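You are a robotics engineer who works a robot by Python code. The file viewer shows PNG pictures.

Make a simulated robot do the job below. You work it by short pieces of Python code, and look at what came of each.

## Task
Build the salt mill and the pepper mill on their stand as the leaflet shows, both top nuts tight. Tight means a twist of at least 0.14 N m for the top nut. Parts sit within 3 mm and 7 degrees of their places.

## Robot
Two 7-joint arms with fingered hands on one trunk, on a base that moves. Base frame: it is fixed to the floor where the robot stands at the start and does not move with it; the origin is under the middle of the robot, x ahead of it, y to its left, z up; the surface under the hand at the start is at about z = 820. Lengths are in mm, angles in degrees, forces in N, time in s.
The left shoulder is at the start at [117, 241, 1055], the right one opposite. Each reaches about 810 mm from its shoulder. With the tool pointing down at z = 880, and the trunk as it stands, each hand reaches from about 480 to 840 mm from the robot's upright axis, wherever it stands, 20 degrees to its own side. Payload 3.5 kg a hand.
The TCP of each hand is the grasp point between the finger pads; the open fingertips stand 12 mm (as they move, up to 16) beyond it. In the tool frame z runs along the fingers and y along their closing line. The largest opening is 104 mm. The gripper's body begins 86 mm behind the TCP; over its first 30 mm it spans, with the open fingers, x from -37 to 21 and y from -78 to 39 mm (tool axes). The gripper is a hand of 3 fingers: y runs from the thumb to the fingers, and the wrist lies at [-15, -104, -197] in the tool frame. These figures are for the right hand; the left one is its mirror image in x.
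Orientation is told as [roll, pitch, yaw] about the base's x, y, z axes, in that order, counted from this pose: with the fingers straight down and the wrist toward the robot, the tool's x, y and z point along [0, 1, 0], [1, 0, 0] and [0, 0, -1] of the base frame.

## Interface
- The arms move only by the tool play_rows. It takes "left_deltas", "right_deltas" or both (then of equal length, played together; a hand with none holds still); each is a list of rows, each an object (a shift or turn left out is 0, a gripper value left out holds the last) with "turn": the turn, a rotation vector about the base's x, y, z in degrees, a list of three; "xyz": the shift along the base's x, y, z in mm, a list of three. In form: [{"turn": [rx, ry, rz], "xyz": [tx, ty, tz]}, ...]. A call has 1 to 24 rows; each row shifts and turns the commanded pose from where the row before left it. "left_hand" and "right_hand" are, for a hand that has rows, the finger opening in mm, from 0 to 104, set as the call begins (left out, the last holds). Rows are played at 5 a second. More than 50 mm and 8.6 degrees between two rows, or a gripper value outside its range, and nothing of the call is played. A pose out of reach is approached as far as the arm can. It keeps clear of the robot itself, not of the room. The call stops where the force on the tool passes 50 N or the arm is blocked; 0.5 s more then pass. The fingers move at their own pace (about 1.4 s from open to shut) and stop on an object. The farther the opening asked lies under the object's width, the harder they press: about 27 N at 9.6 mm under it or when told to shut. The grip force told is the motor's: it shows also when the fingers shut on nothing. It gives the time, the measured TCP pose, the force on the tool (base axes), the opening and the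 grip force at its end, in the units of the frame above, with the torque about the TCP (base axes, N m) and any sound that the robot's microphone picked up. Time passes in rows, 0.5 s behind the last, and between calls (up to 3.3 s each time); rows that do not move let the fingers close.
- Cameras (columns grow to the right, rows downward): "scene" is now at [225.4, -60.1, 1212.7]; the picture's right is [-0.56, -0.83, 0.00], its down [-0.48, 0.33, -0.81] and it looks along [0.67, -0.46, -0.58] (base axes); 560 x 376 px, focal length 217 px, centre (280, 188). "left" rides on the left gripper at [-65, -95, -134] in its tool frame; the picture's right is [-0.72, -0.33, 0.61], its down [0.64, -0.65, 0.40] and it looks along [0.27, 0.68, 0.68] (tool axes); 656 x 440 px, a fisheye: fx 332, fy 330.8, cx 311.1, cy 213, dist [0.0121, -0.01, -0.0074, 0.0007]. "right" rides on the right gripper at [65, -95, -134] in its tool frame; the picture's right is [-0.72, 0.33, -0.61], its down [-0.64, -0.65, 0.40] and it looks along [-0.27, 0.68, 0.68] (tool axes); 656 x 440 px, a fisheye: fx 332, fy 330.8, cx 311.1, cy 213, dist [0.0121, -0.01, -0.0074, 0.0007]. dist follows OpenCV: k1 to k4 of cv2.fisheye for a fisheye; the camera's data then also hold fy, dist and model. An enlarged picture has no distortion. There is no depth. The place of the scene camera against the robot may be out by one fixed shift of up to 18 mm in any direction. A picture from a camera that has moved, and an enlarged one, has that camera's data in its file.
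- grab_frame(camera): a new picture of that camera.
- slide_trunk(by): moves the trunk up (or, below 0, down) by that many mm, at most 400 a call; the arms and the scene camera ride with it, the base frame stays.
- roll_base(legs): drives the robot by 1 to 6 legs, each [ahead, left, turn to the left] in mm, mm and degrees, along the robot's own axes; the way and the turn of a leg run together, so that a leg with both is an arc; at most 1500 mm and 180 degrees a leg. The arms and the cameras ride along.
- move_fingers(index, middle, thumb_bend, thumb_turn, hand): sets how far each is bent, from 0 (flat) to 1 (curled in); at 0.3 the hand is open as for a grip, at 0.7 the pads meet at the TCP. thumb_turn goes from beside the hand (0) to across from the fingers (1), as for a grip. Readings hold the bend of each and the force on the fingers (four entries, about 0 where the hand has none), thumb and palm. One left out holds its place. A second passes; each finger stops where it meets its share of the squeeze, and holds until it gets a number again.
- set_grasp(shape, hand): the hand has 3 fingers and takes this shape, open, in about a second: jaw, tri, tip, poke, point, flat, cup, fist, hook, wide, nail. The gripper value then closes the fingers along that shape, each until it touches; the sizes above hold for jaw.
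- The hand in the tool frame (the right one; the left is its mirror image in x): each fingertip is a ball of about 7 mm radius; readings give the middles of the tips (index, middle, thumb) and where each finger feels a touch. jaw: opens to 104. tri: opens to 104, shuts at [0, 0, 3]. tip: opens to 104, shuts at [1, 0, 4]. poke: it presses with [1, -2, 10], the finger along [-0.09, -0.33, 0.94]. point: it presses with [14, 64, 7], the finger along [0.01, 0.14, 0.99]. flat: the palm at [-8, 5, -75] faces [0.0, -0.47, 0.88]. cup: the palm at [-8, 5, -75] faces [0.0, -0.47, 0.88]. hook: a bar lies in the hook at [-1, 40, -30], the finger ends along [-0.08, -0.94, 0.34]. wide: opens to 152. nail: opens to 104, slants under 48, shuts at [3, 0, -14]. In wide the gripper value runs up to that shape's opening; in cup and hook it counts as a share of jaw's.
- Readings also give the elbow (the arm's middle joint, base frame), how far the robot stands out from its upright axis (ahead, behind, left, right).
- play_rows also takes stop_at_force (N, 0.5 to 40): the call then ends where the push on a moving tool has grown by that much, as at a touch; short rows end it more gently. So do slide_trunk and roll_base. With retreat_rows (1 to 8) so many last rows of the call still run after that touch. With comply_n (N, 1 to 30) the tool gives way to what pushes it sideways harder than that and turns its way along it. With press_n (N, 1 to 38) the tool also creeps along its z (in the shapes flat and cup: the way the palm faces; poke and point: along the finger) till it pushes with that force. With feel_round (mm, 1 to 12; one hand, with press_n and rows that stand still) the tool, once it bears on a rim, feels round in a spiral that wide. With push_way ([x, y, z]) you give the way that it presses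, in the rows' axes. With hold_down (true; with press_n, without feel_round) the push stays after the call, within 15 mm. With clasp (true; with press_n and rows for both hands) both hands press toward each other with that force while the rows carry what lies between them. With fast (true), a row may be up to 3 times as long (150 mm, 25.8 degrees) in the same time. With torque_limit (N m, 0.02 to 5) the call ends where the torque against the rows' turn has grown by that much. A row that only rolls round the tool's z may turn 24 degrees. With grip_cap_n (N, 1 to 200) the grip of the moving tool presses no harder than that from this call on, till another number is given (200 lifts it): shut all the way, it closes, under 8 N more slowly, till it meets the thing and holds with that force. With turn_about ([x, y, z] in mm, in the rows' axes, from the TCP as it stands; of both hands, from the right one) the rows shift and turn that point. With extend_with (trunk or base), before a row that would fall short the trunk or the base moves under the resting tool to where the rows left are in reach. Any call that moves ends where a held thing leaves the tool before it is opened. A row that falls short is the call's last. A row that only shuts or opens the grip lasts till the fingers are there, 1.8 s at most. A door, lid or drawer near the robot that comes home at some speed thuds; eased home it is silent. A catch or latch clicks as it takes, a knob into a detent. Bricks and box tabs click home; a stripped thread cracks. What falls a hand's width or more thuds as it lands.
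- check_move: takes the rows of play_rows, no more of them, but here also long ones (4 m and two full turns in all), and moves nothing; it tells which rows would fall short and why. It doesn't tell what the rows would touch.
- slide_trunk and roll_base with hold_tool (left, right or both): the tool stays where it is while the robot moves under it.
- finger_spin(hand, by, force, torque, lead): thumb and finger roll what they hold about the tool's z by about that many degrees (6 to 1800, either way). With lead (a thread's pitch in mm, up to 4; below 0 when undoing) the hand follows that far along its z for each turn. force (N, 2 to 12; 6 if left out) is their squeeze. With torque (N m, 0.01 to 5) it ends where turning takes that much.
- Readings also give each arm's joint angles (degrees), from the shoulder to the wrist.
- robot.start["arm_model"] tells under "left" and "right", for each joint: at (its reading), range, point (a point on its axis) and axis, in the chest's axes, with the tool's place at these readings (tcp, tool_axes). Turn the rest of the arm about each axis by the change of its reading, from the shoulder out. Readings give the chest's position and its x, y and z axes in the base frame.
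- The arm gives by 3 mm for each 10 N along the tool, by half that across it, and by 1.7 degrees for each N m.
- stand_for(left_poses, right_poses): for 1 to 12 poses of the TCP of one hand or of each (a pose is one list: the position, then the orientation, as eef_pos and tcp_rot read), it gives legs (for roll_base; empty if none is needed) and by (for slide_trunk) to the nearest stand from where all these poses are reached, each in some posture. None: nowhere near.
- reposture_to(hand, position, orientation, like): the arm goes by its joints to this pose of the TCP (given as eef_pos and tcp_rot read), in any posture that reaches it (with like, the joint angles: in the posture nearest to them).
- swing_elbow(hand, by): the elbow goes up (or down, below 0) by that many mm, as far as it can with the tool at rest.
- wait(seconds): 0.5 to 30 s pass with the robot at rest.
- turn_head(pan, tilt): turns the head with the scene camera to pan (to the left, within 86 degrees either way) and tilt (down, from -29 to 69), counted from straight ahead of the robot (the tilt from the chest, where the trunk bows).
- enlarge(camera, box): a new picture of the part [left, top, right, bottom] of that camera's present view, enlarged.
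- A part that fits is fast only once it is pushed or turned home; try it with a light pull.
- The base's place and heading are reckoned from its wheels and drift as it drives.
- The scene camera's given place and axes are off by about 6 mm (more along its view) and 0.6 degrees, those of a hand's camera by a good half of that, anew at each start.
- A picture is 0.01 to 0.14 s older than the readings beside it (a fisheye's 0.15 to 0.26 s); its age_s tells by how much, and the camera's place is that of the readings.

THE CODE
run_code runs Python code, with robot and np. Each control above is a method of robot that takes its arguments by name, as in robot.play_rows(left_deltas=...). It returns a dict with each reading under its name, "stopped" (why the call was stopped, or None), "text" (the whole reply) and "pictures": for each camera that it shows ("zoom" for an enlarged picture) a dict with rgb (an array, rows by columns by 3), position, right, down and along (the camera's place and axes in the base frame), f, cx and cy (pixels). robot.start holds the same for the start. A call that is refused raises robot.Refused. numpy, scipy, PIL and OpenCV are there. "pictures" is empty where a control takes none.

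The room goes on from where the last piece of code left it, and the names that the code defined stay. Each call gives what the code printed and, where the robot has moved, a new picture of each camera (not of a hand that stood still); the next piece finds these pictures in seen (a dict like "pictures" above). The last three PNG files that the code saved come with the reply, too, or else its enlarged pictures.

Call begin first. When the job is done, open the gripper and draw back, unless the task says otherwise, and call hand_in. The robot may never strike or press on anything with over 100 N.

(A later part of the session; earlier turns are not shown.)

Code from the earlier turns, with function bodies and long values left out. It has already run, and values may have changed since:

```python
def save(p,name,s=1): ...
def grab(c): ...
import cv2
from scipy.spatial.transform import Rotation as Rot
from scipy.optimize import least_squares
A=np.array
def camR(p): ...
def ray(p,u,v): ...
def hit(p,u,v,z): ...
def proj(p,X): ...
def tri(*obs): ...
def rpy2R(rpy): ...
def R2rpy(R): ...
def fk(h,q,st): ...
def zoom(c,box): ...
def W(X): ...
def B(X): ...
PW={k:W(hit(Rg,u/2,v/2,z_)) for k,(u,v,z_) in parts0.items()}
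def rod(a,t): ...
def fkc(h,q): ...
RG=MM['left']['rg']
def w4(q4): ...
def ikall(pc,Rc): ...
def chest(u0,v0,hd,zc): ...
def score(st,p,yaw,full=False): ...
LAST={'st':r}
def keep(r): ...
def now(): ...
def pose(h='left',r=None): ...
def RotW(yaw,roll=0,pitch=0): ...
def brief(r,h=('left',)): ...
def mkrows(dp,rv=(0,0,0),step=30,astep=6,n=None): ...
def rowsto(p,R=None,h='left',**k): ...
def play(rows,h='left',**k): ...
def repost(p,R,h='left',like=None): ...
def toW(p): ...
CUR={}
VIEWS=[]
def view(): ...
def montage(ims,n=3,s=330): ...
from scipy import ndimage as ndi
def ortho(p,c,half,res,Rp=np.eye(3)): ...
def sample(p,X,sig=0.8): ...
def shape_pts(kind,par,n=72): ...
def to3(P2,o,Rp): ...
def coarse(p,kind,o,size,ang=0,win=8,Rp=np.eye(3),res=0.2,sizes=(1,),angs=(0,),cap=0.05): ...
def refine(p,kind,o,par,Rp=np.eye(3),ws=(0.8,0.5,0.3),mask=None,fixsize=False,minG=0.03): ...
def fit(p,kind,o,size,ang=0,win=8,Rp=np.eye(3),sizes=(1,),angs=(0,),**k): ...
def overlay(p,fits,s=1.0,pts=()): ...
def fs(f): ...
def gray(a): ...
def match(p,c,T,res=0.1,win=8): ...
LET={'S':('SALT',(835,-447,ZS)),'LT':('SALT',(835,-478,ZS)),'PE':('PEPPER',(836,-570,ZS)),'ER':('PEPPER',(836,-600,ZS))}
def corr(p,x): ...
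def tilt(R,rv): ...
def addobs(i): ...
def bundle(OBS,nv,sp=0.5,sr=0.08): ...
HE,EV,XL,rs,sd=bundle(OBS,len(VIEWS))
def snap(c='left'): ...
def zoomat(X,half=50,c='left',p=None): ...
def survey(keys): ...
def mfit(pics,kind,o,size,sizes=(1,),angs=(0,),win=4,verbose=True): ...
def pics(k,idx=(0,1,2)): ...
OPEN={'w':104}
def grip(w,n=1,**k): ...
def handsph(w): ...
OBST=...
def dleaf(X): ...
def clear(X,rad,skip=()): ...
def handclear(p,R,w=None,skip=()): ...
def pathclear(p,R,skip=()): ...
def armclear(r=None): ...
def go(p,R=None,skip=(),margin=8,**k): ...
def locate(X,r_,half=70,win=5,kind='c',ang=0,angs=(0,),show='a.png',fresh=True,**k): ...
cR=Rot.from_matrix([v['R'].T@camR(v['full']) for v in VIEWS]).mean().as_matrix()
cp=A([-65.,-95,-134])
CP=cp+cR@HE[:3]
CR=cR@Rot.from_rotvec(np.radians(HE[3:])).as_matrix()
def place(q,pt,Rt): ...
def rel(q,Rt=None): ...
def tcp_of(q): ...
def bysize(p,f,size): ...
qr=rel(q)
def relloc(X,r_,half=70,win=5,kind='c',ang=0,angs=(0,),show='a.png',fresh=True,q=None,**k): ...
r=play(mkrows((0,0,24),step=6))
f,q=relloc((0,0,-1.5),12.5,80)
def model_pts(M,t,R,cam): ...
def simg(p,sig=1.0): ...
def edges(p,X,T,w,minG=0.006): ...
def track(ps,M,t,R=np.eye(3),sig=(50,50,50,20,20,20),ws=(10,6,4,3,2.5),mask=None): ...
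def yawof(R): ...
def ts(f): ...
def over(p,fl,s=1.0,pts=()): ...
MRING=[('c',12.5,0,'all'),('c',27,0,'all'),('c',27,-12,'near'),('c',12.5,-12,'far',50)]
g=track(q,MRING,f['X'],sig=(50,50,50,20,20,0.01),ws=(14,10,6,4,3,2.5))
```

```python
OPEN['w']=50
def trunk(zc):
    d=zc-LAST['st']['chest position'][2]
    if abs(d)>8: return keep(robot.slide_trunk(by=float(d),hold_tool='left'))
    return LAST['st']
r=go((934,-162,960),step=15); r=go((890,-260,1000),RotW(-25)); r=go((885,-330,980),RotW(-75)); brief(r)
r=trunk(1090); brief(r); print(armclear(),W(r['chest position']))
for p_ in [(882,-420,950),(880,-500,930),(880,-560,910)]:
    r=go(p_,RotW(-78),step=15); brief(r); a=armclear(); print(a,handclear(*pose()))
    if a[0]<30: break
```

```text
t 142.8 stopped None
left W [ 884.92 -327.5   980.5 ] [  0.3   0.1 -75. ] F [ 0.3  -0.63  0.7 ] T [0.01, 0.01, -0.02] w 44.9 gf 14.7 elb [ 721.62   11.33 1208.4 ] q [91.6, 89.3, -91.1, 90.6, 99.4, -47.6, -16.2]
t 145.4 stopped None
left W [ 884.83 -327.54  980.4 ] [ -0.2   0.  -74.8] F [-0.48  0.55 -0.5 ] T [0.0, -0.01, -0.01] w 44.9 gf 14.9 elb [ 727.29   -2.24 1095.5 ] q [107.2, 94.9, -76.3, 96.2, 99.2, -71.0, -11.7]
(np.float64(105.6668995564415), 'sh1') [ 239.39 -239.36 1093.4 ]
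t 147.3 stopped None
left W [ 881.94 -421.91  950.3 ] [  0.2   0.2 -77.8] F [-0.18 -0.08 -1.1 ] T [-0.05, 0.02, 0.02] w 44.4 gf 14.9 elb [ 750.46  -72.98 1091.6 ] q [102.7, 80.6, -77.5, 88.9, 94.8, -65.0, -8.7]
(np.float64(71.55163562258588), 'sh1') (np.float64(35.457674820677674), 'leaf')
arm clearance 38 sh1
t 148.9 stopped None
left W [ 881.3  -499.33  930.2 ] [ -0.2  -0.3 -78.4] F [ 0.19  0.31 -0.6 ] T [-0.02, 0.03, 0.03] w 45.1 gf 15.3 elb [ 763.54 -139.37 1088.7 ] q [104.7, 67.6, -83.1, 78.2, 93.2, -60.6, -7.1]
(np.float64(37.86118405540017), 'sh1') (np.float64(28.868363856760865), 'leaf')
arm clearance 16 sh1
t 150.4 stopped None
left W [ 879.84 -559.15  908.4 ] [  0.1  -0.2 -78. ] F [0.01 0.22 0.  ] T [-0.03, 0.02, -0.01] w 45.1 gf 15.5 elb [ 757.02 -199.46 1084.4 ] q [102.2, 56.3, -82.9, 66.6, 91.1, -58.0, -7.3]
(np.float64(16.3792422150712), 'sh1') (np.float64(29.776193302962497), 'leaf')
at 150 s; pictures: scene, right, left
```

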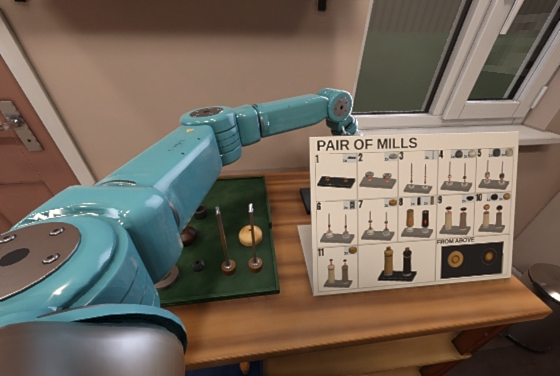

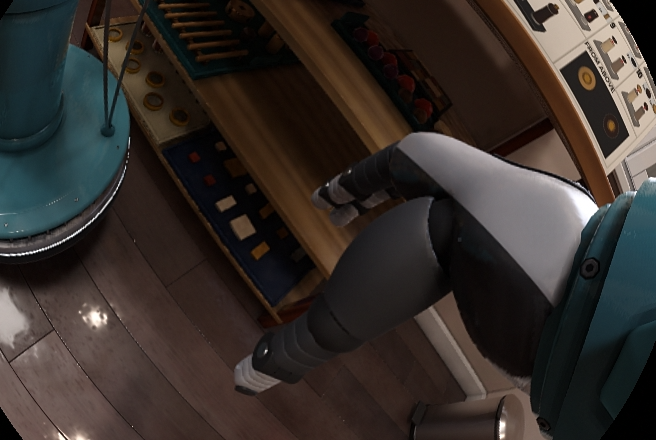

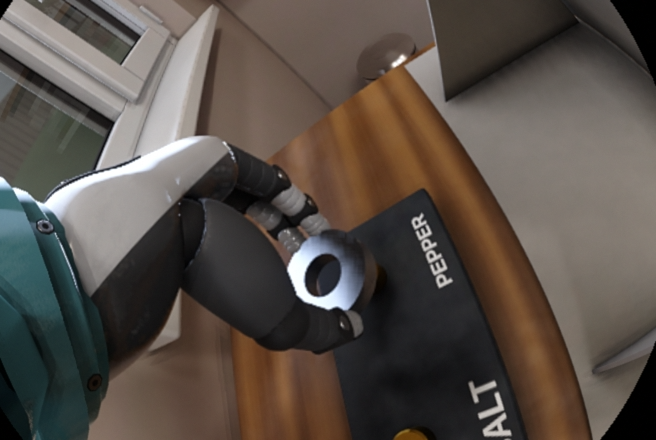

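```python
r=keep(robot.swing_elbow(hand='left',by=45)); brief(r); print(armclear())
ZS=XL['S'][2]
# templates from the closest calibrated view, in the solved frame
TM2={}
for k,(s,c) in LET.items():
    q=corr(VIEWS[5]['z'][s],HE+EV[5]); TM2[k]=gray(ortho(q,XL[k],10,0.1))
def stand_loc(verbose=True,extra=(),keys=('S','LT','PE','ER')):
    p=snap(); ob=[]
    for k in keys:
        q=zoomat(XL[k],50)
        if q is None: continue
        X,mx=match(q,XL[k],TM2[k],win=5)
        if mx>0.9: ob.append((k,q,XL[k],proj(q,X)))
    for k in extra:
        q=zoomat(XL[k],50)
        if q is None: continue
        f=fit(q,'s',XL[k],8.7,0,win=3)
        if f and f['inl']>0.8 and abs(f['size']-8.7)<0.3: ob.append((k,q,XL[k],proj(q,f['c'])))
    def res(x): return np.r_[np.ravel([(proj(corr(q,x),X)-uv)/0.4 for k,q,X,uv in ob]),x/A([1,1,1,.1,.1,.1])]
    s=least_squares(res,np.zeros(6),x_scale='jac'); pc=corr(p,s.x); CUR['dx']=s.x
    pt,Rt=tcp_of(pc); CUR['pt'],CUR['Rt']=pt,Rt
    if verbose: print('loc',[o[0] for o in ob],'dx',s.x,'maxres %.2f'%(abs(s.fun[:-6]).max()*0.4 if ob else -1),'TCP',pt,R2rpy(Rt))
    return pt,Rt
def zst(X,half=70):
    """zoom picture placed in the stand frame (after stand_loc)"""
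    return place(zoomat(X,half),CUR['pt'],CUR['Rt'])
r=go((880,-576,895),step=10); brief(r); print(armclear())
pt,Rt=stand_loc(extra=('salt',))
q=zst(pt,80); g=track(q,MRING,pt+A([-1,1,0.3]),sig=(50,50,50,20,20,0.01),ws=(20,14,10,6,4,3,2.5)); print(ts(g),g['t']-pt); save(over(q,[g],1.3,pts=[XL['pep']]),'a.png')
print('err',g['t']-12*g['R'][:,2]-XL['pep'])
```

```text
t 151.8 stopped None
left W [ 879.33 -559.94  909.6 ] [  0.1  -0.1 -78. ] F [-0.41 -0.3   0.1 ] T [0.01, 0.01, 0.05] w 45.1 gf 14.9 elb [ 754.76 -200.29 1128.3 ] q [117.9, 54.6, -111.8, 65.8, 107.4, -47.6, -9.8]
(np.float64(38.22298277954065), 'leaf')
arm clearance 26 leaf
t 152.8 stopped None
left W [ 880.53 -576.48  894.7 ] [  0.1  -0.2 -78. ] F [-0.63 -0.3  -0.2 ] T [-0.01, -0.01, -0.03] w 45.2 gf 14.9 elb [ 751.4  -221.72 1119.7 ] q [114.6, 51.2, -110.6, 61.3, 108.6, -46.3, -11.3]
(np.float64(26.0549159286523), 'leaf')
loc ['LT', 'PE', 'ER'] dx [-0.32 -0.   -1.85 -0.    0.04  0.03] maxres 0.12 TCP [ 880.99 -574.71  896.23] [  0.12  -0.15 -78.  ]
t [ 880.13 -573.48  896.22] axis-lean(u,v) [0.14 0.05] yaw 0.0 inl 0.76 rms 0.24 sd [0.04 0.05 0.08 0.07 0.07 0.01] [-0.86  1.24 -0.01]
err [ 0.29  2.88 27.93]
at 153 s; pictures: scene, left, a.png
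```

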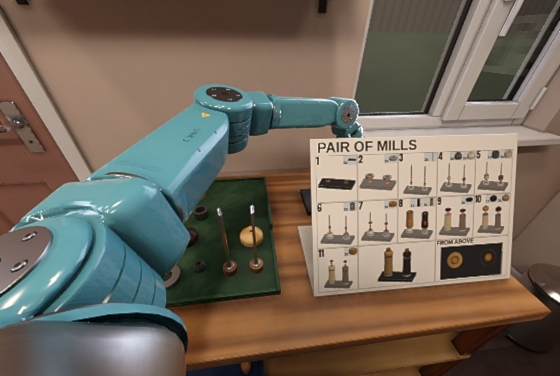

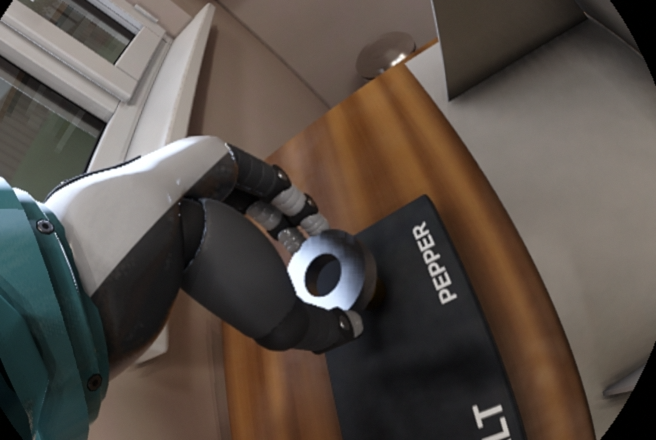

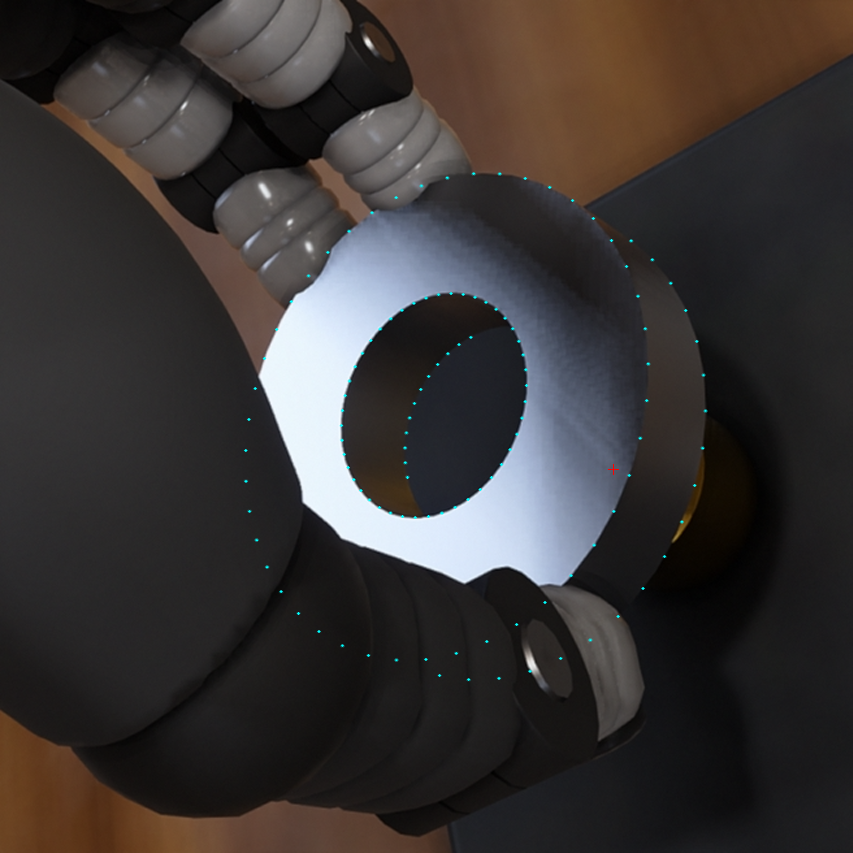

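```python
def held(M,off,half=80,R=np.eye(3),sig=(50,50,50,20,20,0.01),show='a.png',pts=(),ws=(20,14,10,6,4,3,2.5),**k):
    pt=CUR['pt']; q=zst(pt+off,half); g=track(q,M,pt+off,R,sig=sig,ws=ws,**k); g['off']=g['t']-pt; print(ts(g),'off',g['off'])
    if show: save(over(q,[g],1.0,pts=pts),show)
    CUR['q']=q
    return g
r=play(mkrows((-0.29,-2.88,-25),step=6),stop_at_force=4); brief(r); print(armclear())
pt,Rt=stand_loc(); g=held(MRING,g['t']-A([880.99,-574.71,896.23])); e=g['t']-12*g['R'][:,2]-XL['pep']; print('err',e)
snap('scene'); save(zoomat(A([741,-378,1090]),60,'scene'),'b.png',1.3)
```

```text
t 154.2 stopped None
left W [ 879.16 -579.22  870.  ] [  0.1  -0.1 -77.9] F [ 0.33  0.48 -0.9 ] T [-0.02, 0.02, 0.02] w 45.2 gf 15.2 elb [ 751.79 -227.05 1108.1 ] q [111.0, 50.5, -109.9, 60.2, 108.4, -43.6, -12.0]
(np.float64(21.854729733262538), 'leaf')
loc ['PE', 'ER'] dx [-1.49 -1.74 -2.01  0.09 -0.03 -0.  ] maxres 0.31 TCP [ 880.85 -579.37  871.88] [  0.23  -0.26 -77.93]
t [ 879.74 -578.2   871.96] axis-lean(u,v) [-0.21  0.  ] yaw -0.0 inl 0.75 rms 0.23 sd [0.04 0.05 0.08 0.08 0.07 0.01] off [-1.11  1.17  0.08]
err [-0.02 -1.83  3.67]
at 154 s; pictures: scene, left, a.png, b.png
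```

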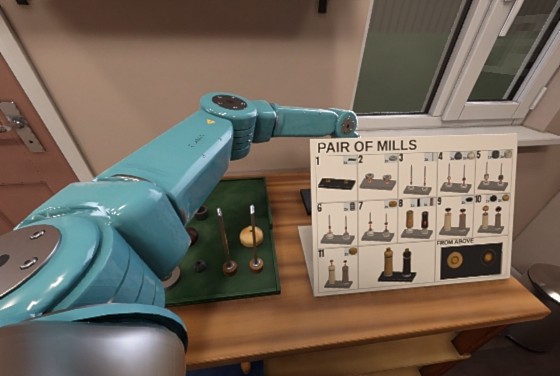

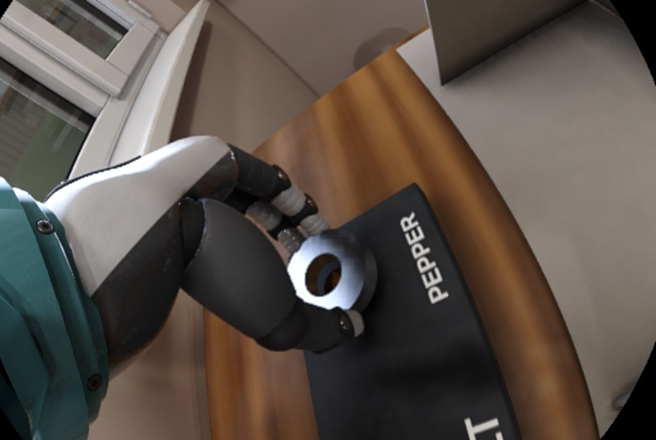

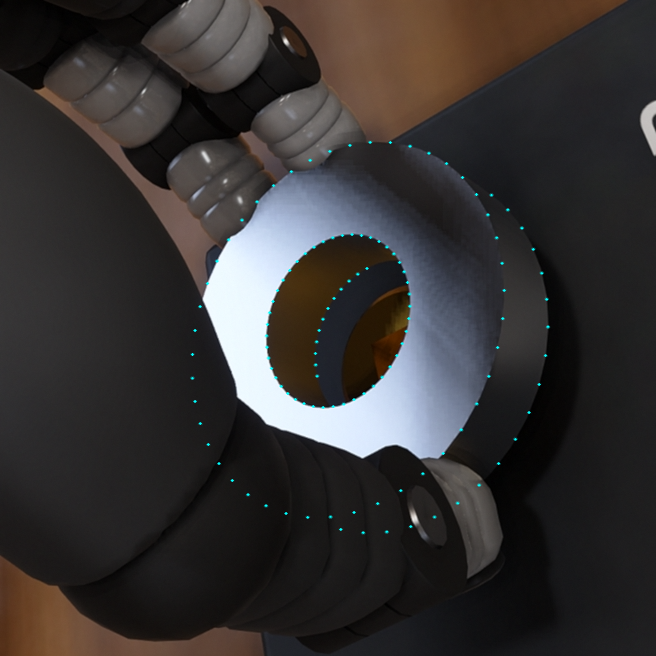

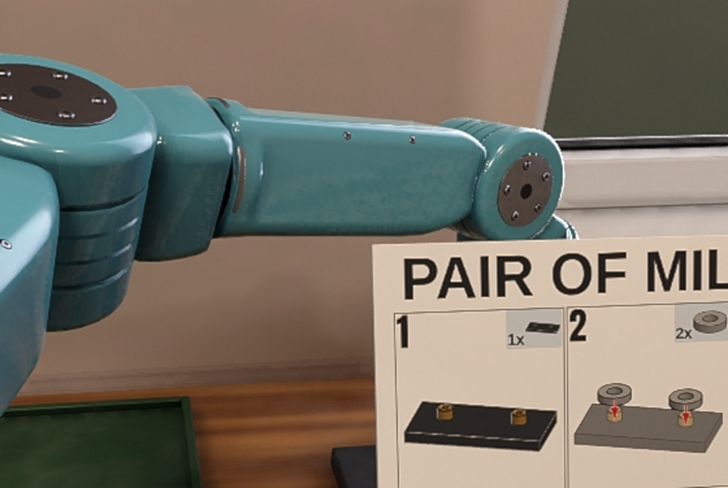

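```python
for it in range(3):
    r=play(mkrows((-e[0],-e[1],0),n=2)); print('read',pose()[0])
    pt,Rt=stand_loc(); g=held(MRING,g['off']); e=g['t']-12*g['R'][:,2]-XL['pep']; print('err',e)
    if np.hypot(*e[:2])<0.3: break
```

```text
read [ 880.36 -578.    869.5 ]
loc ['PE', 'ER'] dx [-1.29 -0.39  1.13  0.02 -0.04  0.02] maxres 0.08 TCP [ 880.66 -578.1   869.6 ] [  0.2   -0.23 -77.96]
t [ 879.54 -576.9   869.68] axis-lean(u,v) [-0.19 -0.  ] yaw 0.0 inl 0.75 rms 0.25 sd [0.04 0.05 0.08 0.07 0.07 0.01] off [-1.12  1.19  0.08]
err [-0.23 -0.54  1.39]
read [ 880.45 -577.96  869.6 ]
loc ['PE', 'ER'] dx [-0.76 -0.16  0.93  0.01 -0.01  0.03] maxres 0.11 TCP [ 880.33 -577.65  869.38] [  0.2   -0.21 -77.96]
t [ 879.19 -576.42  869.48] axis-lean(u,v) [-0.16 -0.01] yaw 0.0 inl 0.77 rms 0.26 sd [0.04 0.05 0.08 0.08 0.07 0.01] off [-1.14  1.23  0.1 ]
err [-0.59 -0.05  1.2 ]
read [ 879.67 -577.    868.6 ]
loc ['PE', 'ER'] dx [-1.15 -1.51 -0.01  0.06 -0.03 -0.01] maxres 0.08 TCP [ 880.32 -577.57  869.6 ] [  0.24  -0.24 -77.95]
t [ 879.24 -576.43  869.63] axis-lean(u,v) [-0.2   0.04] yaw -0.0 inl 0.75 rms 0.26 sd [0.04 0.05 0.08 0.08 0.08 0.01] off [-1.08  1.15  0.03]
err [-0.53 -0.07  1.34]
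at 156 s; pictures: scene, left, a.png
```

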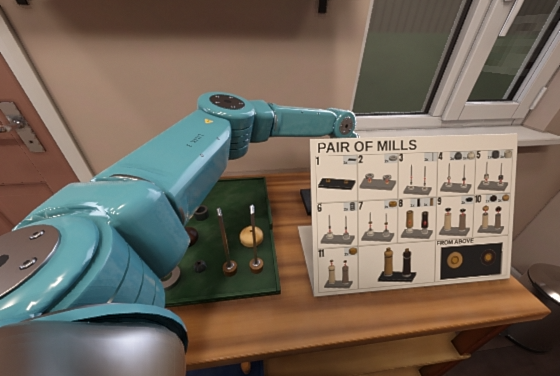

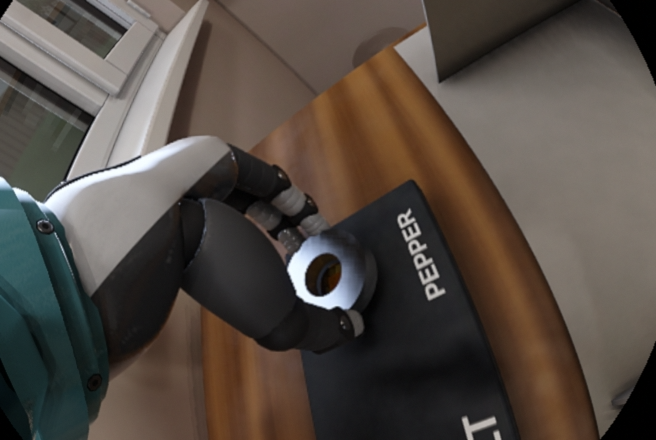

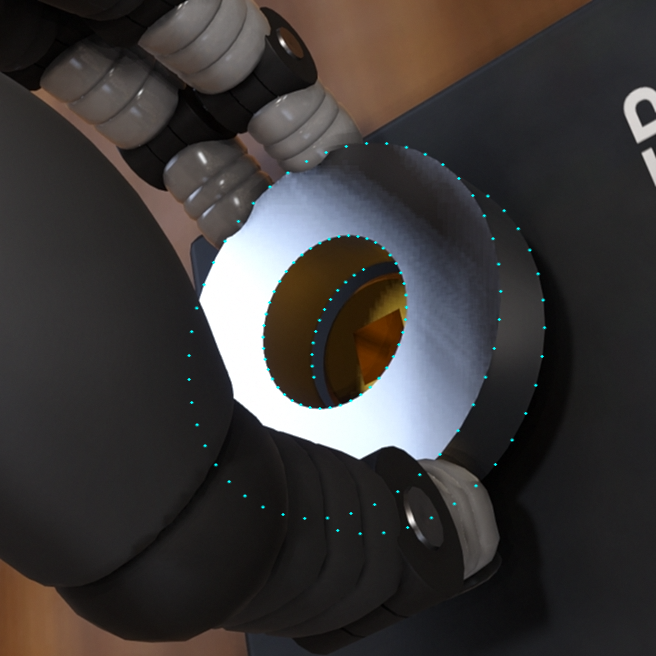

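```python
r=play(mkrows((0.5,0,-2),n=2)+mkrows((0,0,-18),step=2),stop_at_force=4); brief(r); r=now(); brief(r); print(armclear())
pt,Rt=stand_loc(); g=held(MRING,g['off'],pts=[XL['pep']]); e=g['t']-12*g['R'][:,2]-XL['pep']; print('err',e)
```

```text
t 158.6 stopped None
left W [ 879.31 -576.94  850.8 ] [  0.1  -0.3 -77.9] F [ 0.12 -0.5   2.6 ] T [0.09, 0.0, 0.01] w 45.2 gf 15.5 elb [ 749.4  -224.75 1102.6 ] q [110.2, 50.5, -112.2, 60.4, 110.1, -40.7, -12.9]
t 159.1 stopped None
left W [ 879.18 -576.89  850.7 ] [  0.1  -0.2 -77.9] F [ 0.23 -1.44  3.7 ] T [0.1, -0.02, 0.03] w 45.2 gf 15.2 elb [ 749.4  -224.75 1102.6 ] q [110.2, 50.5, -112.2, 60.4, 110.1, -40.8, -12.9]
(np.float64(23.223744688830713), 'leaf')
loc ['PE', 'ER'] dx [-1.21 -0.55  1.06  0.01 -0.04  0.  ] maxres 0.05 TCP [ 880.98 -577.36  852.07] [  0.17  -0.19 -77.93]
t [ 880.17 -575.92  852.29] axis-lean(u,v) [-0.03  0.13] yaw 0.0 inl 0.51 rms 0.28 sd [0.04 0.05 0.09 0.09 0.09 0.01] off [-0.81  1.44  0.22]
err [  0.37   0.42 -16.  ]
at 159 s; pictures: scene, left, a.png
```

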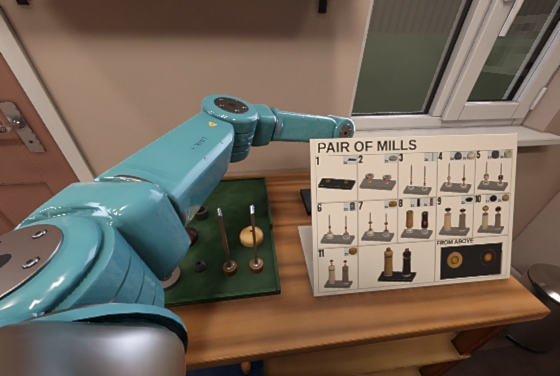

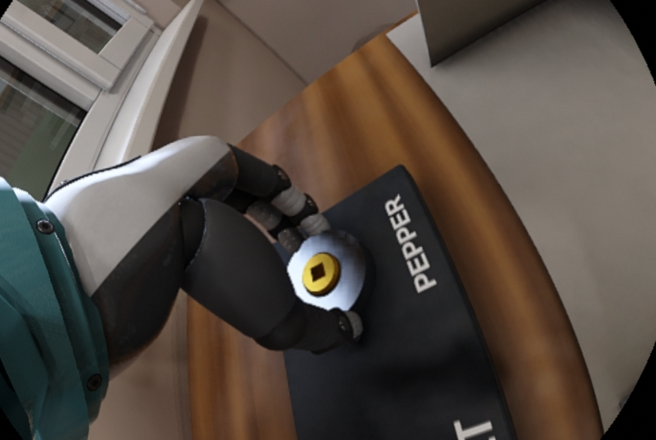

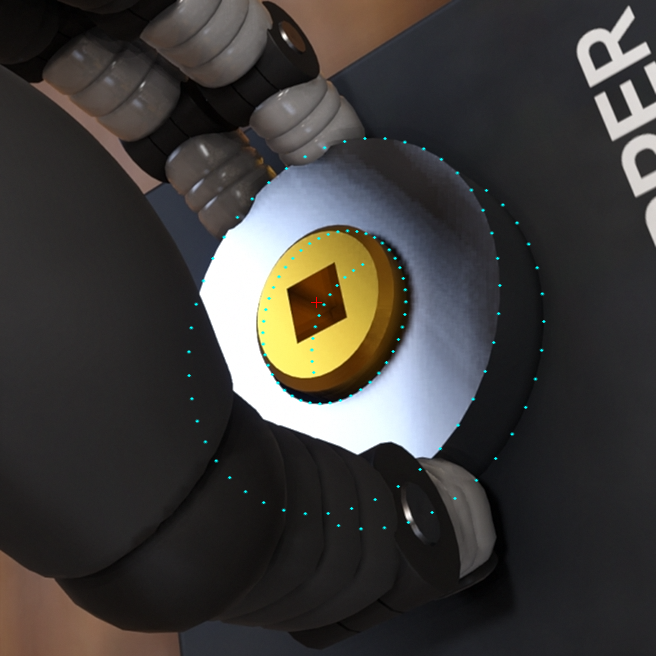

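```python
r=play(mkrows((0,0,1),n=1)); r=grip(70,3); brief(r)
r=play(mkrows((0,0,50),step=10)); r=go((882,-450,950),RotW(-78),step=20); r=go((870,-280,1040),RotW(-85)); brief(r)
SIZE={'coneW':(12,845),'coneD':(12,845),'spr1':(7,850),'spr2':(7,850),'bush1':(12,838),'bush2':(12,838),'nut1':(12,845),'nut2':(12,845),'disc1':(24,840),'disc2':(24,840),'ring1':(27,840)}
for k,(r_,top) in SIZE.items(): OBST[k]=(PW[k][0],PW[k][1],r_,top)
r=trunk(1260); brief(r)
def reach(p,R,zc):
    hd=LAST['st']['robot x, y, heading']; xy=W([hd[0],hd[1],0]); c,C=chest(xy[0],xy[1],hd[2]+25,zc)
    Q,E,Wr=ikall(C.T@(A(p,float)-c),C.T@R)
    if not len(Q): return -99
    jm=np.minimum(Q-RG[:,0],RG[:,1]-Q); jm[:,3]=np.minimum(Q[:,3]-20,144-Q[:,3]); return jm.min(1).max()
for yw in (-120,-105,-90,-75,-60): print(yw,handclear(PW['ring1']+A([0,0,1]),RotW(yw),70,skip=('ring1',)),[int(reach(PW['ring1']+A([0,0,dz]),RotW(yw),1260)) for dz in (0,60,200)])
```

```text
t 161.8 stopped None
left W [ 881.02 -574.93  853.7 ] [  0.1  -0.1 -78. ] F [-0.34  0.5   4.2 ] T [0.14, 0.01, -0.01] w 62.0 gf 5.2 elb [ 752.2  -225.32 1103.  ] q [110.2, 50.7, -112.1, 60.6, 110.0, -40.9, -12.9]
!! stopped in row 3 (left hand): the held thing left the tool; the commanded pose is now the measured one []
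t 166.7 stopped None
left W [ 871.18 -280.06 1038.7 ] [ -0.   -0.1 -85.3] F [ 0.08 -0.4   0.3 ] T [-0.02, -0.03, 0.02] w 69.4 gf 0.0 elb [ 724.92    7.57 1083.5 ] q [139.9, 96.3, -92.6, 92.2, 103.7, -90.0, -23.4]
t 169.7 stopped None
left W [ 870.21 -281.29 1038.  ] [ -0.1   0.  -85. ] F [-0.76 -0.02 -0.5 ] T [0.02, -0.01, 0.02] w 69.4 gf 0.1 elb [ 702.36   43.17 1238.9 ] q [129.8, 95.5, -125.4, 90.3, 106.3, -57.2, -33.5]
-120 (np.float64(20.02619758048679), 'coneD') [32, 24, 14]
-105 (np.float64(9.633758548982915), 'coneD') [28, 20, 10]
-90 (np.float64(3.15808259433253), 'coneD') [24, 16, 6]
-75 (np.float64(4.402730063935442), 'coneD') [20, 11, 1]
-60 (np.float64(2.6148098500558827), 'coneD') [16, 7, -99]
at 170 s; pictures: scene, right, left
```

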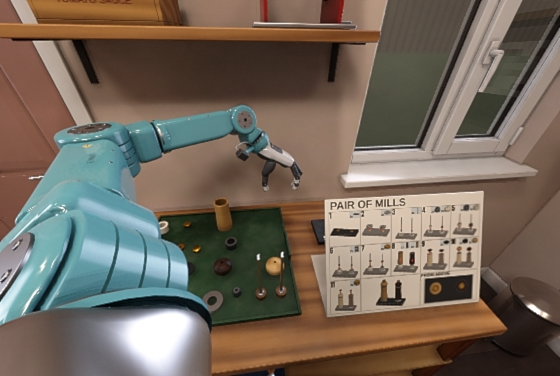

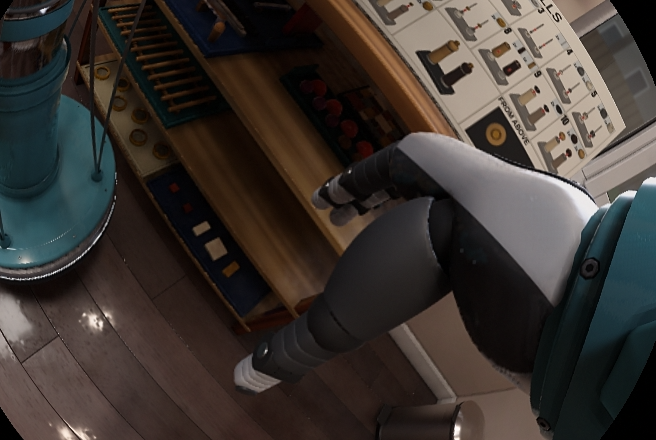

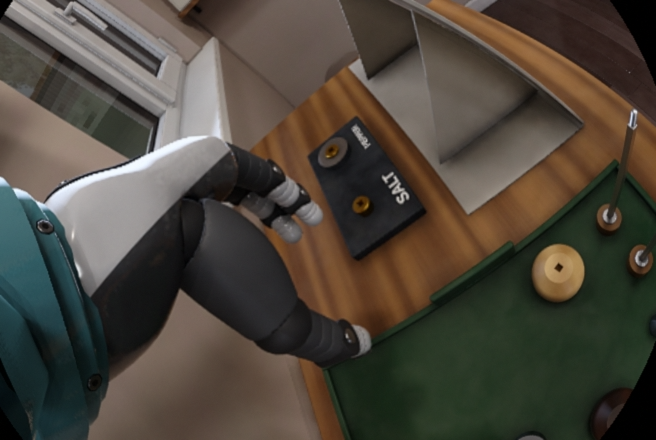

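```python
r=go((760,-80,1020),RotW(-110)); brief(r)
r=go((660,-70,930),RotW(-118),step=20); brief(r)
r=go((650,-78,885),RotW(-118),step=10); brief(r); now()
def tpart(M,X,half=70,R=np.eye(3),sig=(50,50,50,1,1,0.01),ws=(30,20,14,10,6,4,3,2.5),show='a.png',c0=None):
    """fit a part on the tray; X world guess. returns fit relative to the TCP"""
    p=snap(); pt,Rt=tcp_of(p); q=rel(zoomat(X,half)); o=A(X)-pt
    if c0 is not None:
        par=coarse(q,c0[0],o,c0[1],yawof(R),win=c0[2] if len(c0)>2 else 6,angs=c0[3] if len(c0)>3 else (0,)); o=o+A([par[0],par[1],0]); R=Rot.from_euler('z',par[3],degrees=True).as_matrix(); ws=ws[2:]
    g=track(q,M,o,R,sig=sig,ws=ws); g['W']=g['t']+pt; print(ts(g),'W',g['W']); CUR['q']=q
    if show: save(over(q,[g]),show)
    return g
g=tpart(MRING,PW['ring1'],c0=('c',27))
```

```text
t 171.7 stopped None
left W [ 759.48  -81.68 1020.5 ] [   0.3    0.  -109.8] F [ 0.12 -0.5  -1.5 ] T [-0.01, -0.02, 0.01] w 69.4 gf 0.0 elb [ 570.98  155.03 1162.8 ] q [125.5, 132.5, -105.2, 107.2, 107.7, -90.4, -68.5]
t 173.6 stopped None
left W [659.14 -68.12 929.5 ] [  -0.3    0.3 -118. ] F [ 0.44 -0.24  0.4 ] T [0.0, -0.02, 0.0] w 69.4 gf 0.0 elb [ 512.48  190.32 1191.9 ] q [108.9, 142.3, -119.5, 121.1, 106.8, -70.5, -82.8]
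t 175.1 stopped None
left W [650.59 -78.17 885.3 ] [  -0.1   -0.2 -118. ] F [ 0.03 -0.54  0.1 ] T [0.03, -0.02, 0.03] w 69.4 gf 0.2 elb [ 538.09  184.38 1208.8 ] q [103.4, 136.2, -128.4, 118.9, 109.1, -56.6, -87.6]
t [  0.26   0.86 -45.9 ] axis-lean(u,v) [-0.14  0.19] yaw -0.0 inl 0.89 rms 0.28 sd [0.01 0.06 0.1  0.07 0.08 0.01] W [652.4  -77.28 840.18]
at 176 s; pictures: scene, left, a.png
```

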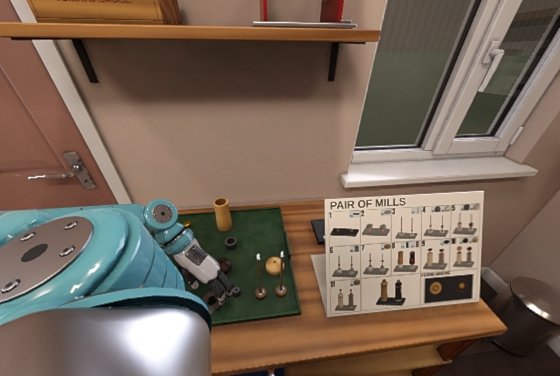

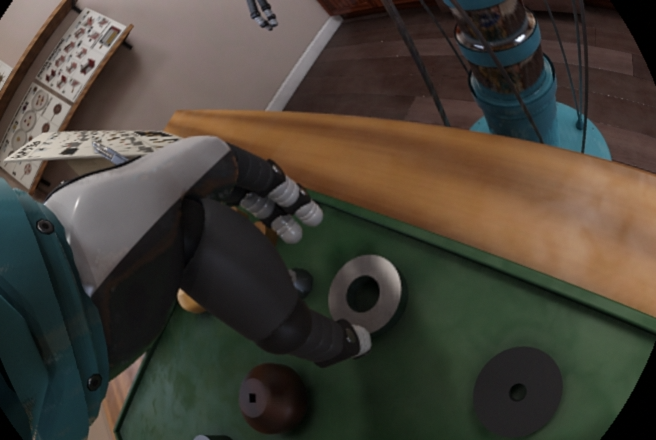

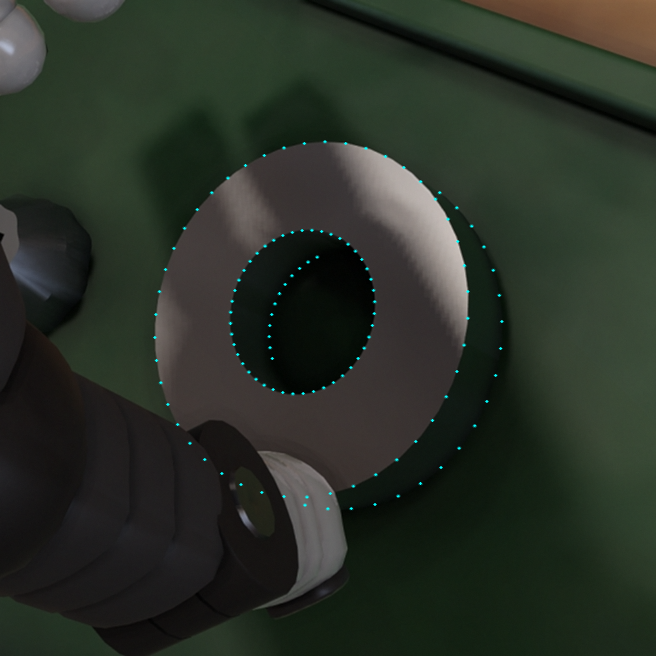

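```python
def settle(): return keep(robot.wait(seconds=0.7))
def descend(g,M,top,step=5,R=None,**k):
    """bring the part's origin to (0,0,top) relative to the TCP"""
    d=g['t']-A([0,0,top]); r=play(mkrows((d[0],d[1],d[2]/2),step=step)+mkrows((0,0,d[2]/2),step=3),stop_at_force=3); settle()
    g2=tpart(M,g['W'],R=g['R'],**k); return g2
g=descend(g,MRING,-2.5,half=85,ws=(20,14,10,6,4,3,2.5))
if g['inl']>0.5 and np.linalg.norm(g['t']-A([0,0,-2.5]))<3:
    play(mkrows(g['t']-A([0,0,-2.5]),n=1))
    r=grip(0,1,grip_cap_n=12); OPEN['w']=50; brief(r)
    r=play(mkrows((0,0,40),step=8)); settle(); brief(r)
    g=tpart(MRING,pose()[0]+A([0,0,-1]),half=85,sig=(50,50,50,20,20,0.01))
```

```text
t [ 1.13 -0.47 -3.07] axis-lean(u,v) [-0.13  0.2 ] yaw 0.0 inl 0.78 rms 0.24 sd [0.01 0.06 0.08 0.07 0.08 0.01] W [651.7  -76.75 840.41]
t 181.3 stopped None
left W [650.99 -76.66 843.1 ] [  -0.1   -0.1 -118. ] F [-0.25  0.54 -0.4 ] T [0.02, 0.02, 0.01] w 47.4 gf 12.0 elb [ 561.69  173.76 1204.2 ] q [105.8, 131.2, -139.2, 112.2, 110.9, -48.7, -93.6]
t 182.8 stopped None
left W [651.98 -78.3  880.4 ] [  -0.1   -0.1 -118. ] F [ 0.48 -0.55 -0.8 ] T [0.0, -0.01, -0.02] w 46.8 gf 12.1 elb [ 553.02  180.75 1227.7 ] q [100.1, 133.2, -129.7, 117.7, 112.0, -52.1, -90.0]
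t [ 0.45  0.52 -1.76] axis-lean(u,v) [0.19 0.17] yaw 0.0 inl 0.73 rms 0.33 sd [0.02 0.07 0.1  0.07 0.09 0.01] W [652.19 -76.45 878.93]
at 184 s; pictures: scene, left, a.png
```

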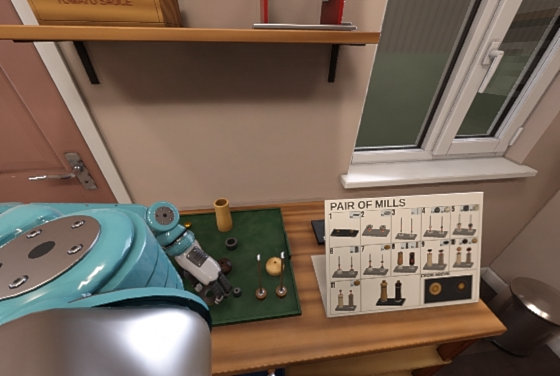

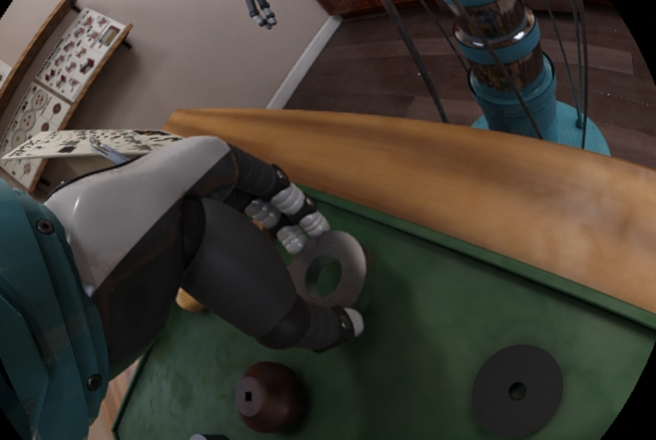

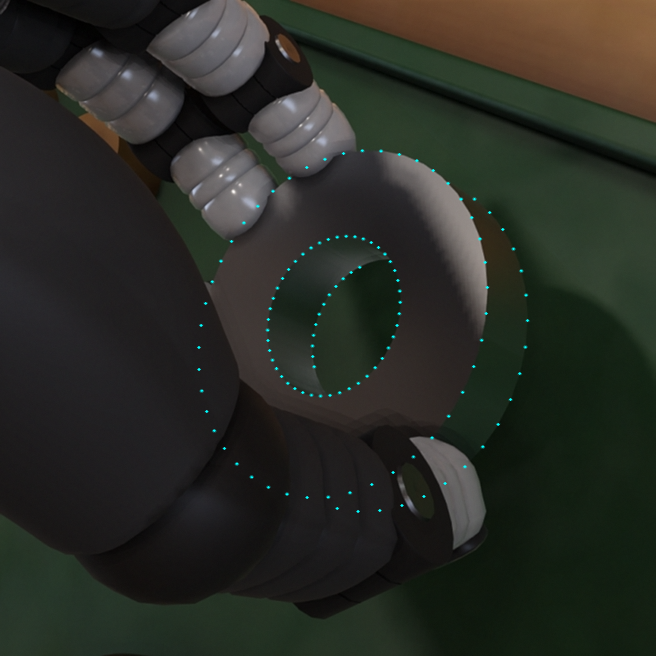

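```python
OBST.pop('ring1')
r=go((680,-70,950),RotW(-115),step=20); r=go((780,-100,1020),RotW(-105)); r=go((870,-280,1020),RotW(-80)); brief(r)
r=trunk(1170); r=go((879,-400,940),RotW(-75),step=20); r=go((879,-456.5,885),RotW(-75),step=12); brief(r); print(armclear())
def servo(M,off,tgt,zb,gap,tol=0.35,n=4,R=np.eye(3),**k):
    """align the part's axis point zb below its origin over tgt at height gap"""
    g=None
    for it in range(n):
        settle(); stand_loc(verbose=False); g=held(M,off,R=R,**k); off=g['off']; R=g['R']
        e=g['t']+zb*g['R'][:,2]-A(tgt)-A([0,0,gap]); print('   err',e)
        if g['inl']<0.35: raise RuntimeError('bad fit')
        if (np.hypot(*e[:2])<tol and abs(e[2])<1) or it==n-1: break
        play(mkrows(-e,step=4))
    g['e']=e; return g
g=servo(MRING,A([0.5,-0.5,-1.8]),XL['salt'],-12,3)
```

```text
t 188.2 stopped None
left W [ 871.64 -281.28 1020.8 ] [ -0.2  -0.1 -80. ] F [ 0.16  0.85 -0.2 ] T [-0.03, 0.0, 0.0] w 46.7 gf 12.4 elb [ 702.52   44.24 1256.2 ] q [87.1, 94.9, -90.3, 92.3, 107.7, -47.9, -28.6]
t 194.0 stopped None
left W [ 878.81 -454.48  884.6 ] [  0.2   0.1 -74.8] F [-0.15 -0.4  -0.2 ] T [-0.02, 0.02, -0.04] w 46.7 gf 11.9 elb [ 743.4  -107.06 1144.4 ] q [86.4, 68.9, -90.3, 77.6, 91.8, -40.7, -6.3]
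(np.float64(74.11338584037767), 'leaf')
t [ 878.45 -454.19  881.61] axis-lean(u,v) [-0.25 -0.02] yaw -0.0 inl 0.74 rms 0.23 sd [0.04 0.04 0.08 0.08 0.07 0.01] off [ 0.33  0.62 -2.  ]
   err [-0.26  2.12 10.33]
t [ 879.33 -456.16  871.69] axis-lean(u,v) [-0.22 -0.1 ] yaw -0.0 inl 0.76 rms 0.23 sd [0.04 0.04 0.08 0.07 0.07 0.01] off [ 0.43  0.53 -2.09]
   err [0.6  0.17 0.42]
t [ 879.4  -456.02  871.76] axis-lean(u,v) [-0.24 -0.11] yaw -0.0 inl 0.75 rms 0.24 sd [0.04 0.04 0.08 0.08 0.07 0.01] off [ 0.42  0.54 -2.08]
   err [0.68 0.31 0.48]
t [ 878.27 -456.95  871.51] axis-lean(u,v) [-0.24 -0.02] yaw 0.0 inl 0.75 rms 0.25 sd [0.05 0.05 0.08 0.08 0.07 0.01] off [ 0.4   0.55 -2.07]
   err [-0.45 -0.64  0.23]
at 199 s; pictures: scene, right, left, a.png
```

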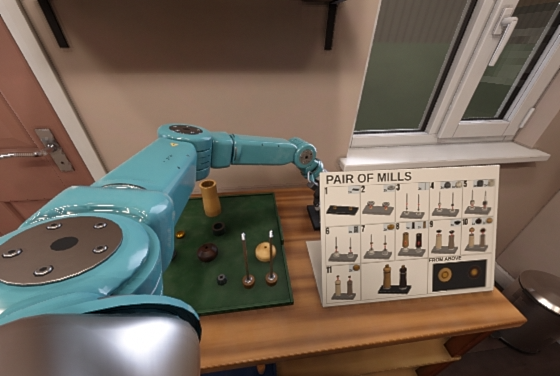

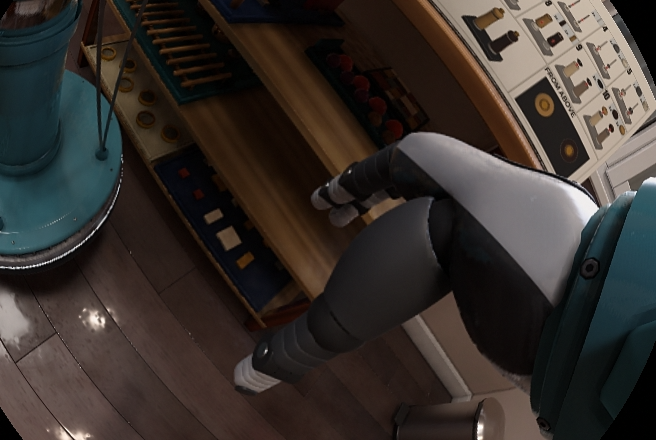

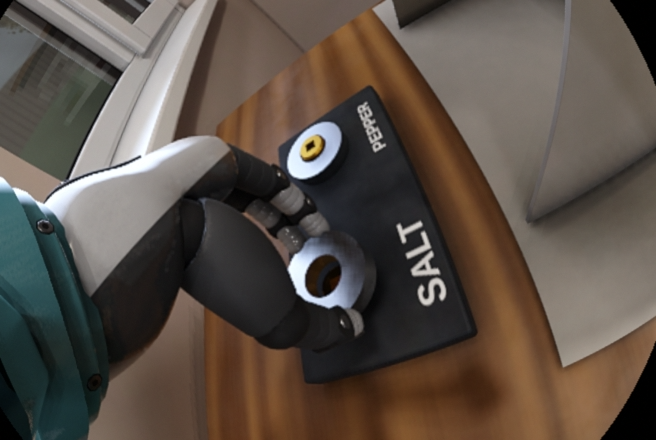

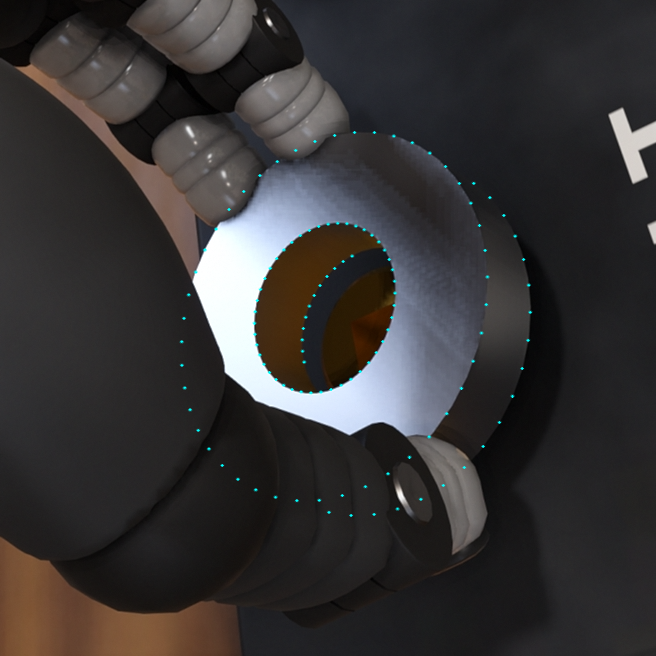

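```python
r=play(mkrows((0.2,0.3,-2),n=1)+mkrows((0,0,-18.5),step=2),stop_at_force=4); r=settle(); brief(r)
stand_loc(); g=held(MRING,g['off'],pts=[XL['salt']]); e=g['t']-12*g['R'][:,2]-XL['salt']; print('err',e)
if e[2]<-15.2:
    r=grip(66,5); brief(r)
    r=play(mkrows((0,0,50),step=10)); brief(r); settle()
    stand_loc(extra=('salt','pep')); p0=CUR['pt'].copy(); cum=np.zeros(3)
    for d in [(0.3,0,0)]*5+[(-0.3,0,0)]*6+[(0,0.3,0)]*5+[(0,-0.3,0)]*6:
        play(mkrows(d,n=1)); r=settle(); cum+=d; stand_loc(False,extra=('salt','pep')); print(cum,CUR['pt']-p0,r['left_joint angles'],r['chest position'])
```

```text
t 201.7 stopped None
left W [ 877.86 -456.47  854.2 ] [  0.1  -0.3 -74.8] F [-0.34  0.73  3.1 ] T [-0.08, 0.02, 0.02] w 44.7 gf 12.0 elb [ 748.35 -108.94 1130.3 ] q [82.5, 67.1, -90.3, 75.0, 92.4, -36.6, -7.8]
loc ['S', 'LT', 'PE', 'ER'] dx [-0.2  -1.2   0.57  0.11 -0.05 -0.05] maxres 0.45 TCP [ 878.3  -457.06  854.39] [  0.25  -0.16 -74.83]
t [ 878.57 -456.36  852.9 ] axis-lean(u,v) [ 0.21 -0.7 ] yaw 0.0 inl 0.40 rms 0.39 sd [0.09 0.1  0.18 0.15 0.12 0.01] off [ 0.27  0.71 -1.49]
err [ -0.24   0.1  -15.37]
t 203.7 stopped None
left W [ 876.62 -455.94  851.9 ] [ -0.1   0.  -74.8] F [0.51 0.79 0.2 ] T [0.0, -0.02, 0.02] w 65.4 gf 0.1 elb [ 744.51 -112.05 1130.7 ] q [82.2, 66.8, -90.1, 74.5, 93.3, -36.7, -8.5]
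t 205.1 stopped None
left W [ 876.88 -456.26  902.5 ] [ -0.1   0.  -74.9] F [ 1.06  1.04 -0.9 ] T [0.0, 0.02, 0.0] w 65.4 gf 0.0 elb [ 746.71 -105.4  1144.2 ] q [87.0, 69.4, -87.5, 78.3, 91.5, -43.9, -6.0]
loc ['S', 'LT', 'PE', 'ER', 'salt', 'pep'] dx [ 0.59 -0.3  -0.72  0.06  0.06  0.09] maxres 0.29 TCP [ 877.98 -456.59  902.46] [ -0.24   0.01 -74.83]
[0.3 0.  0. ] [-0.09 -0.06 -0.14] [87.0, 69.4, -87.5, 78.3, 91.6, -43.9, -6.0] [112.3, -287.7, 1173.6]
[0.6 0.  0. ] [-0.07 -0.03 -0.12] [87.0, 69.4, -87.5, 78.3, 91.6, -43.9, -6.0] [112.3, -287.7, 1173.6]
[0.9 0.  0. ] [ 0.98 -0.11 -0.21] [87.0, 69.2, -87.4, 77.9, 91.8, -44.0, -6.3] [112.3, -287.7, 1173.6]
[1.2 0.  0. ] [ 0.97 -0.11 -0.18] [87.0, 69.2, -87.4, 77.9, 91.8, -44.0, -6.3] [112.3, -287.7, 1173.6]
[1.5 0.  0. ] [ 1.82 -0.21 -0.13] [87.0, 69.1, -87.4, 77.6, 92.0, -44.0, -6.6] [112.3, -287.7, 1173.6]
[1.2 0.  0. ] [ 1.85 -0.2  -0.09] [87.0, 69.1, -87.4, 77.6, 92.0, -44.0, -6.6] [112.3, -287.7, 1173.6]
[0.9 0.  0. ] [ 0.88 -0.03 -0.05] [87.0, 69.3, -87.4, 77.9, 91.8, -44.0, -6.3] [112.3, -287.7, 1173.6]
[0.6 0.  0. ] [-0.04  0.07 -0.22] [87.0, 69.4, -87.4, 78.2, 91.6, -43.9, -6.0] [112.3, -287.7, 1173.6]
[0.3 0.  0. ] [-0.06  0.05 -0.2 ] [87.0, 69.4, -87.4, 78.2, 91.6, -43.9, -6.0] [112.3, -287.7, 1173.6]
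[-0.  0.  0.] [-0.06  0.05 -0.21] [87.0, 69.4, -87.4, 78.2, 91.6, -43.9, -6.0] [112.3, -287.7, 1173.6]
[-0.3  0.   0. ] [-0.28 -0.95 -1.02] [86.9, 69.1, -87.4, 78.1, 91.5, -43.8, -6.0] [112.3, -287.7, 1173.6]
[-0.3  0.3  0. ] [-0.11  0.07  0.06] [86.9, 69.4, -87.4, 78.2, 91.5, -43.9, -6.0] [112.3, -287.7, 1173.6]
[-0.3  0.6  0. ] [ 0.03  1.12 -0.16] [86.9, 69.5, -87.4, 78.4, 91.6, -43.9, -6.1] [112.3, -287.7, 1173.6]
[-0.3  0.9  0. ] [ 0.01  1.05 -0.1 ] [86.9, 69.5, -87.4, 78.4, 91.6, -43.9, -6.1] [112.3, -287.7, 1173.6]
[-0.3  1.2  0. ] [-1.06  1.15 -0.06] [86.9, 69.6, -87.4, 78.7, 91.4, -43.9, -5.8] [112.3, -287.7, 1173.6]
[-0.3  1.5  0. ] [-1.06  1.11 -0.08] [86.9, 69.6, -87.4, 78.7, 91.4, -43.9, -5.8] [112.3, -287.7, 1173.6]
[-0.3  1.2  0. ] [-1.06  1.12 -0.08] [86.9, 69.6, -87.4, 78.7, 91.4, -43.9, -5.8] [112.3, -287.7, 1173.6]
[-0.3  0.9  0. ] [-1.05  1.12 -0.08] [86.9, 69.6, -87.4, 78.7, 91.4, -43.9, -5.8] [112.3, -287.7, 1173.6]
[-0.3  0.6  0. ] [-1.05  1.12 -0.07] [86.9, 69.6, -87.4, 78.7, 91.4, -43.9, -5.8] [112.3, -287.7, 1173.6]
[-0.3  0.3  0. ] [-0.44  0.73 -0.43] [86.8, 69.5, -87.3, 78.4, 91.5, -43.9, -6.0] [112.3, -287.7, 1173.6]
[-0.3 -0.   0. ] [-0.51 -0.31 -0.36] [86.8, 69.3, -87.3, 78.3, 91.4, -43.9, -5.9] [112.3, -287.7, 1173.6]
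[-0.3 -0.3  0. ] [ 0.05 -0.26 -0.35] [86.8, 69.3, -87.3, 78.1, 91.5, -44.0, -6.1] [112.3, -287.7, 1173.6]
at 230 s; pictures: scene, left, a.png
```

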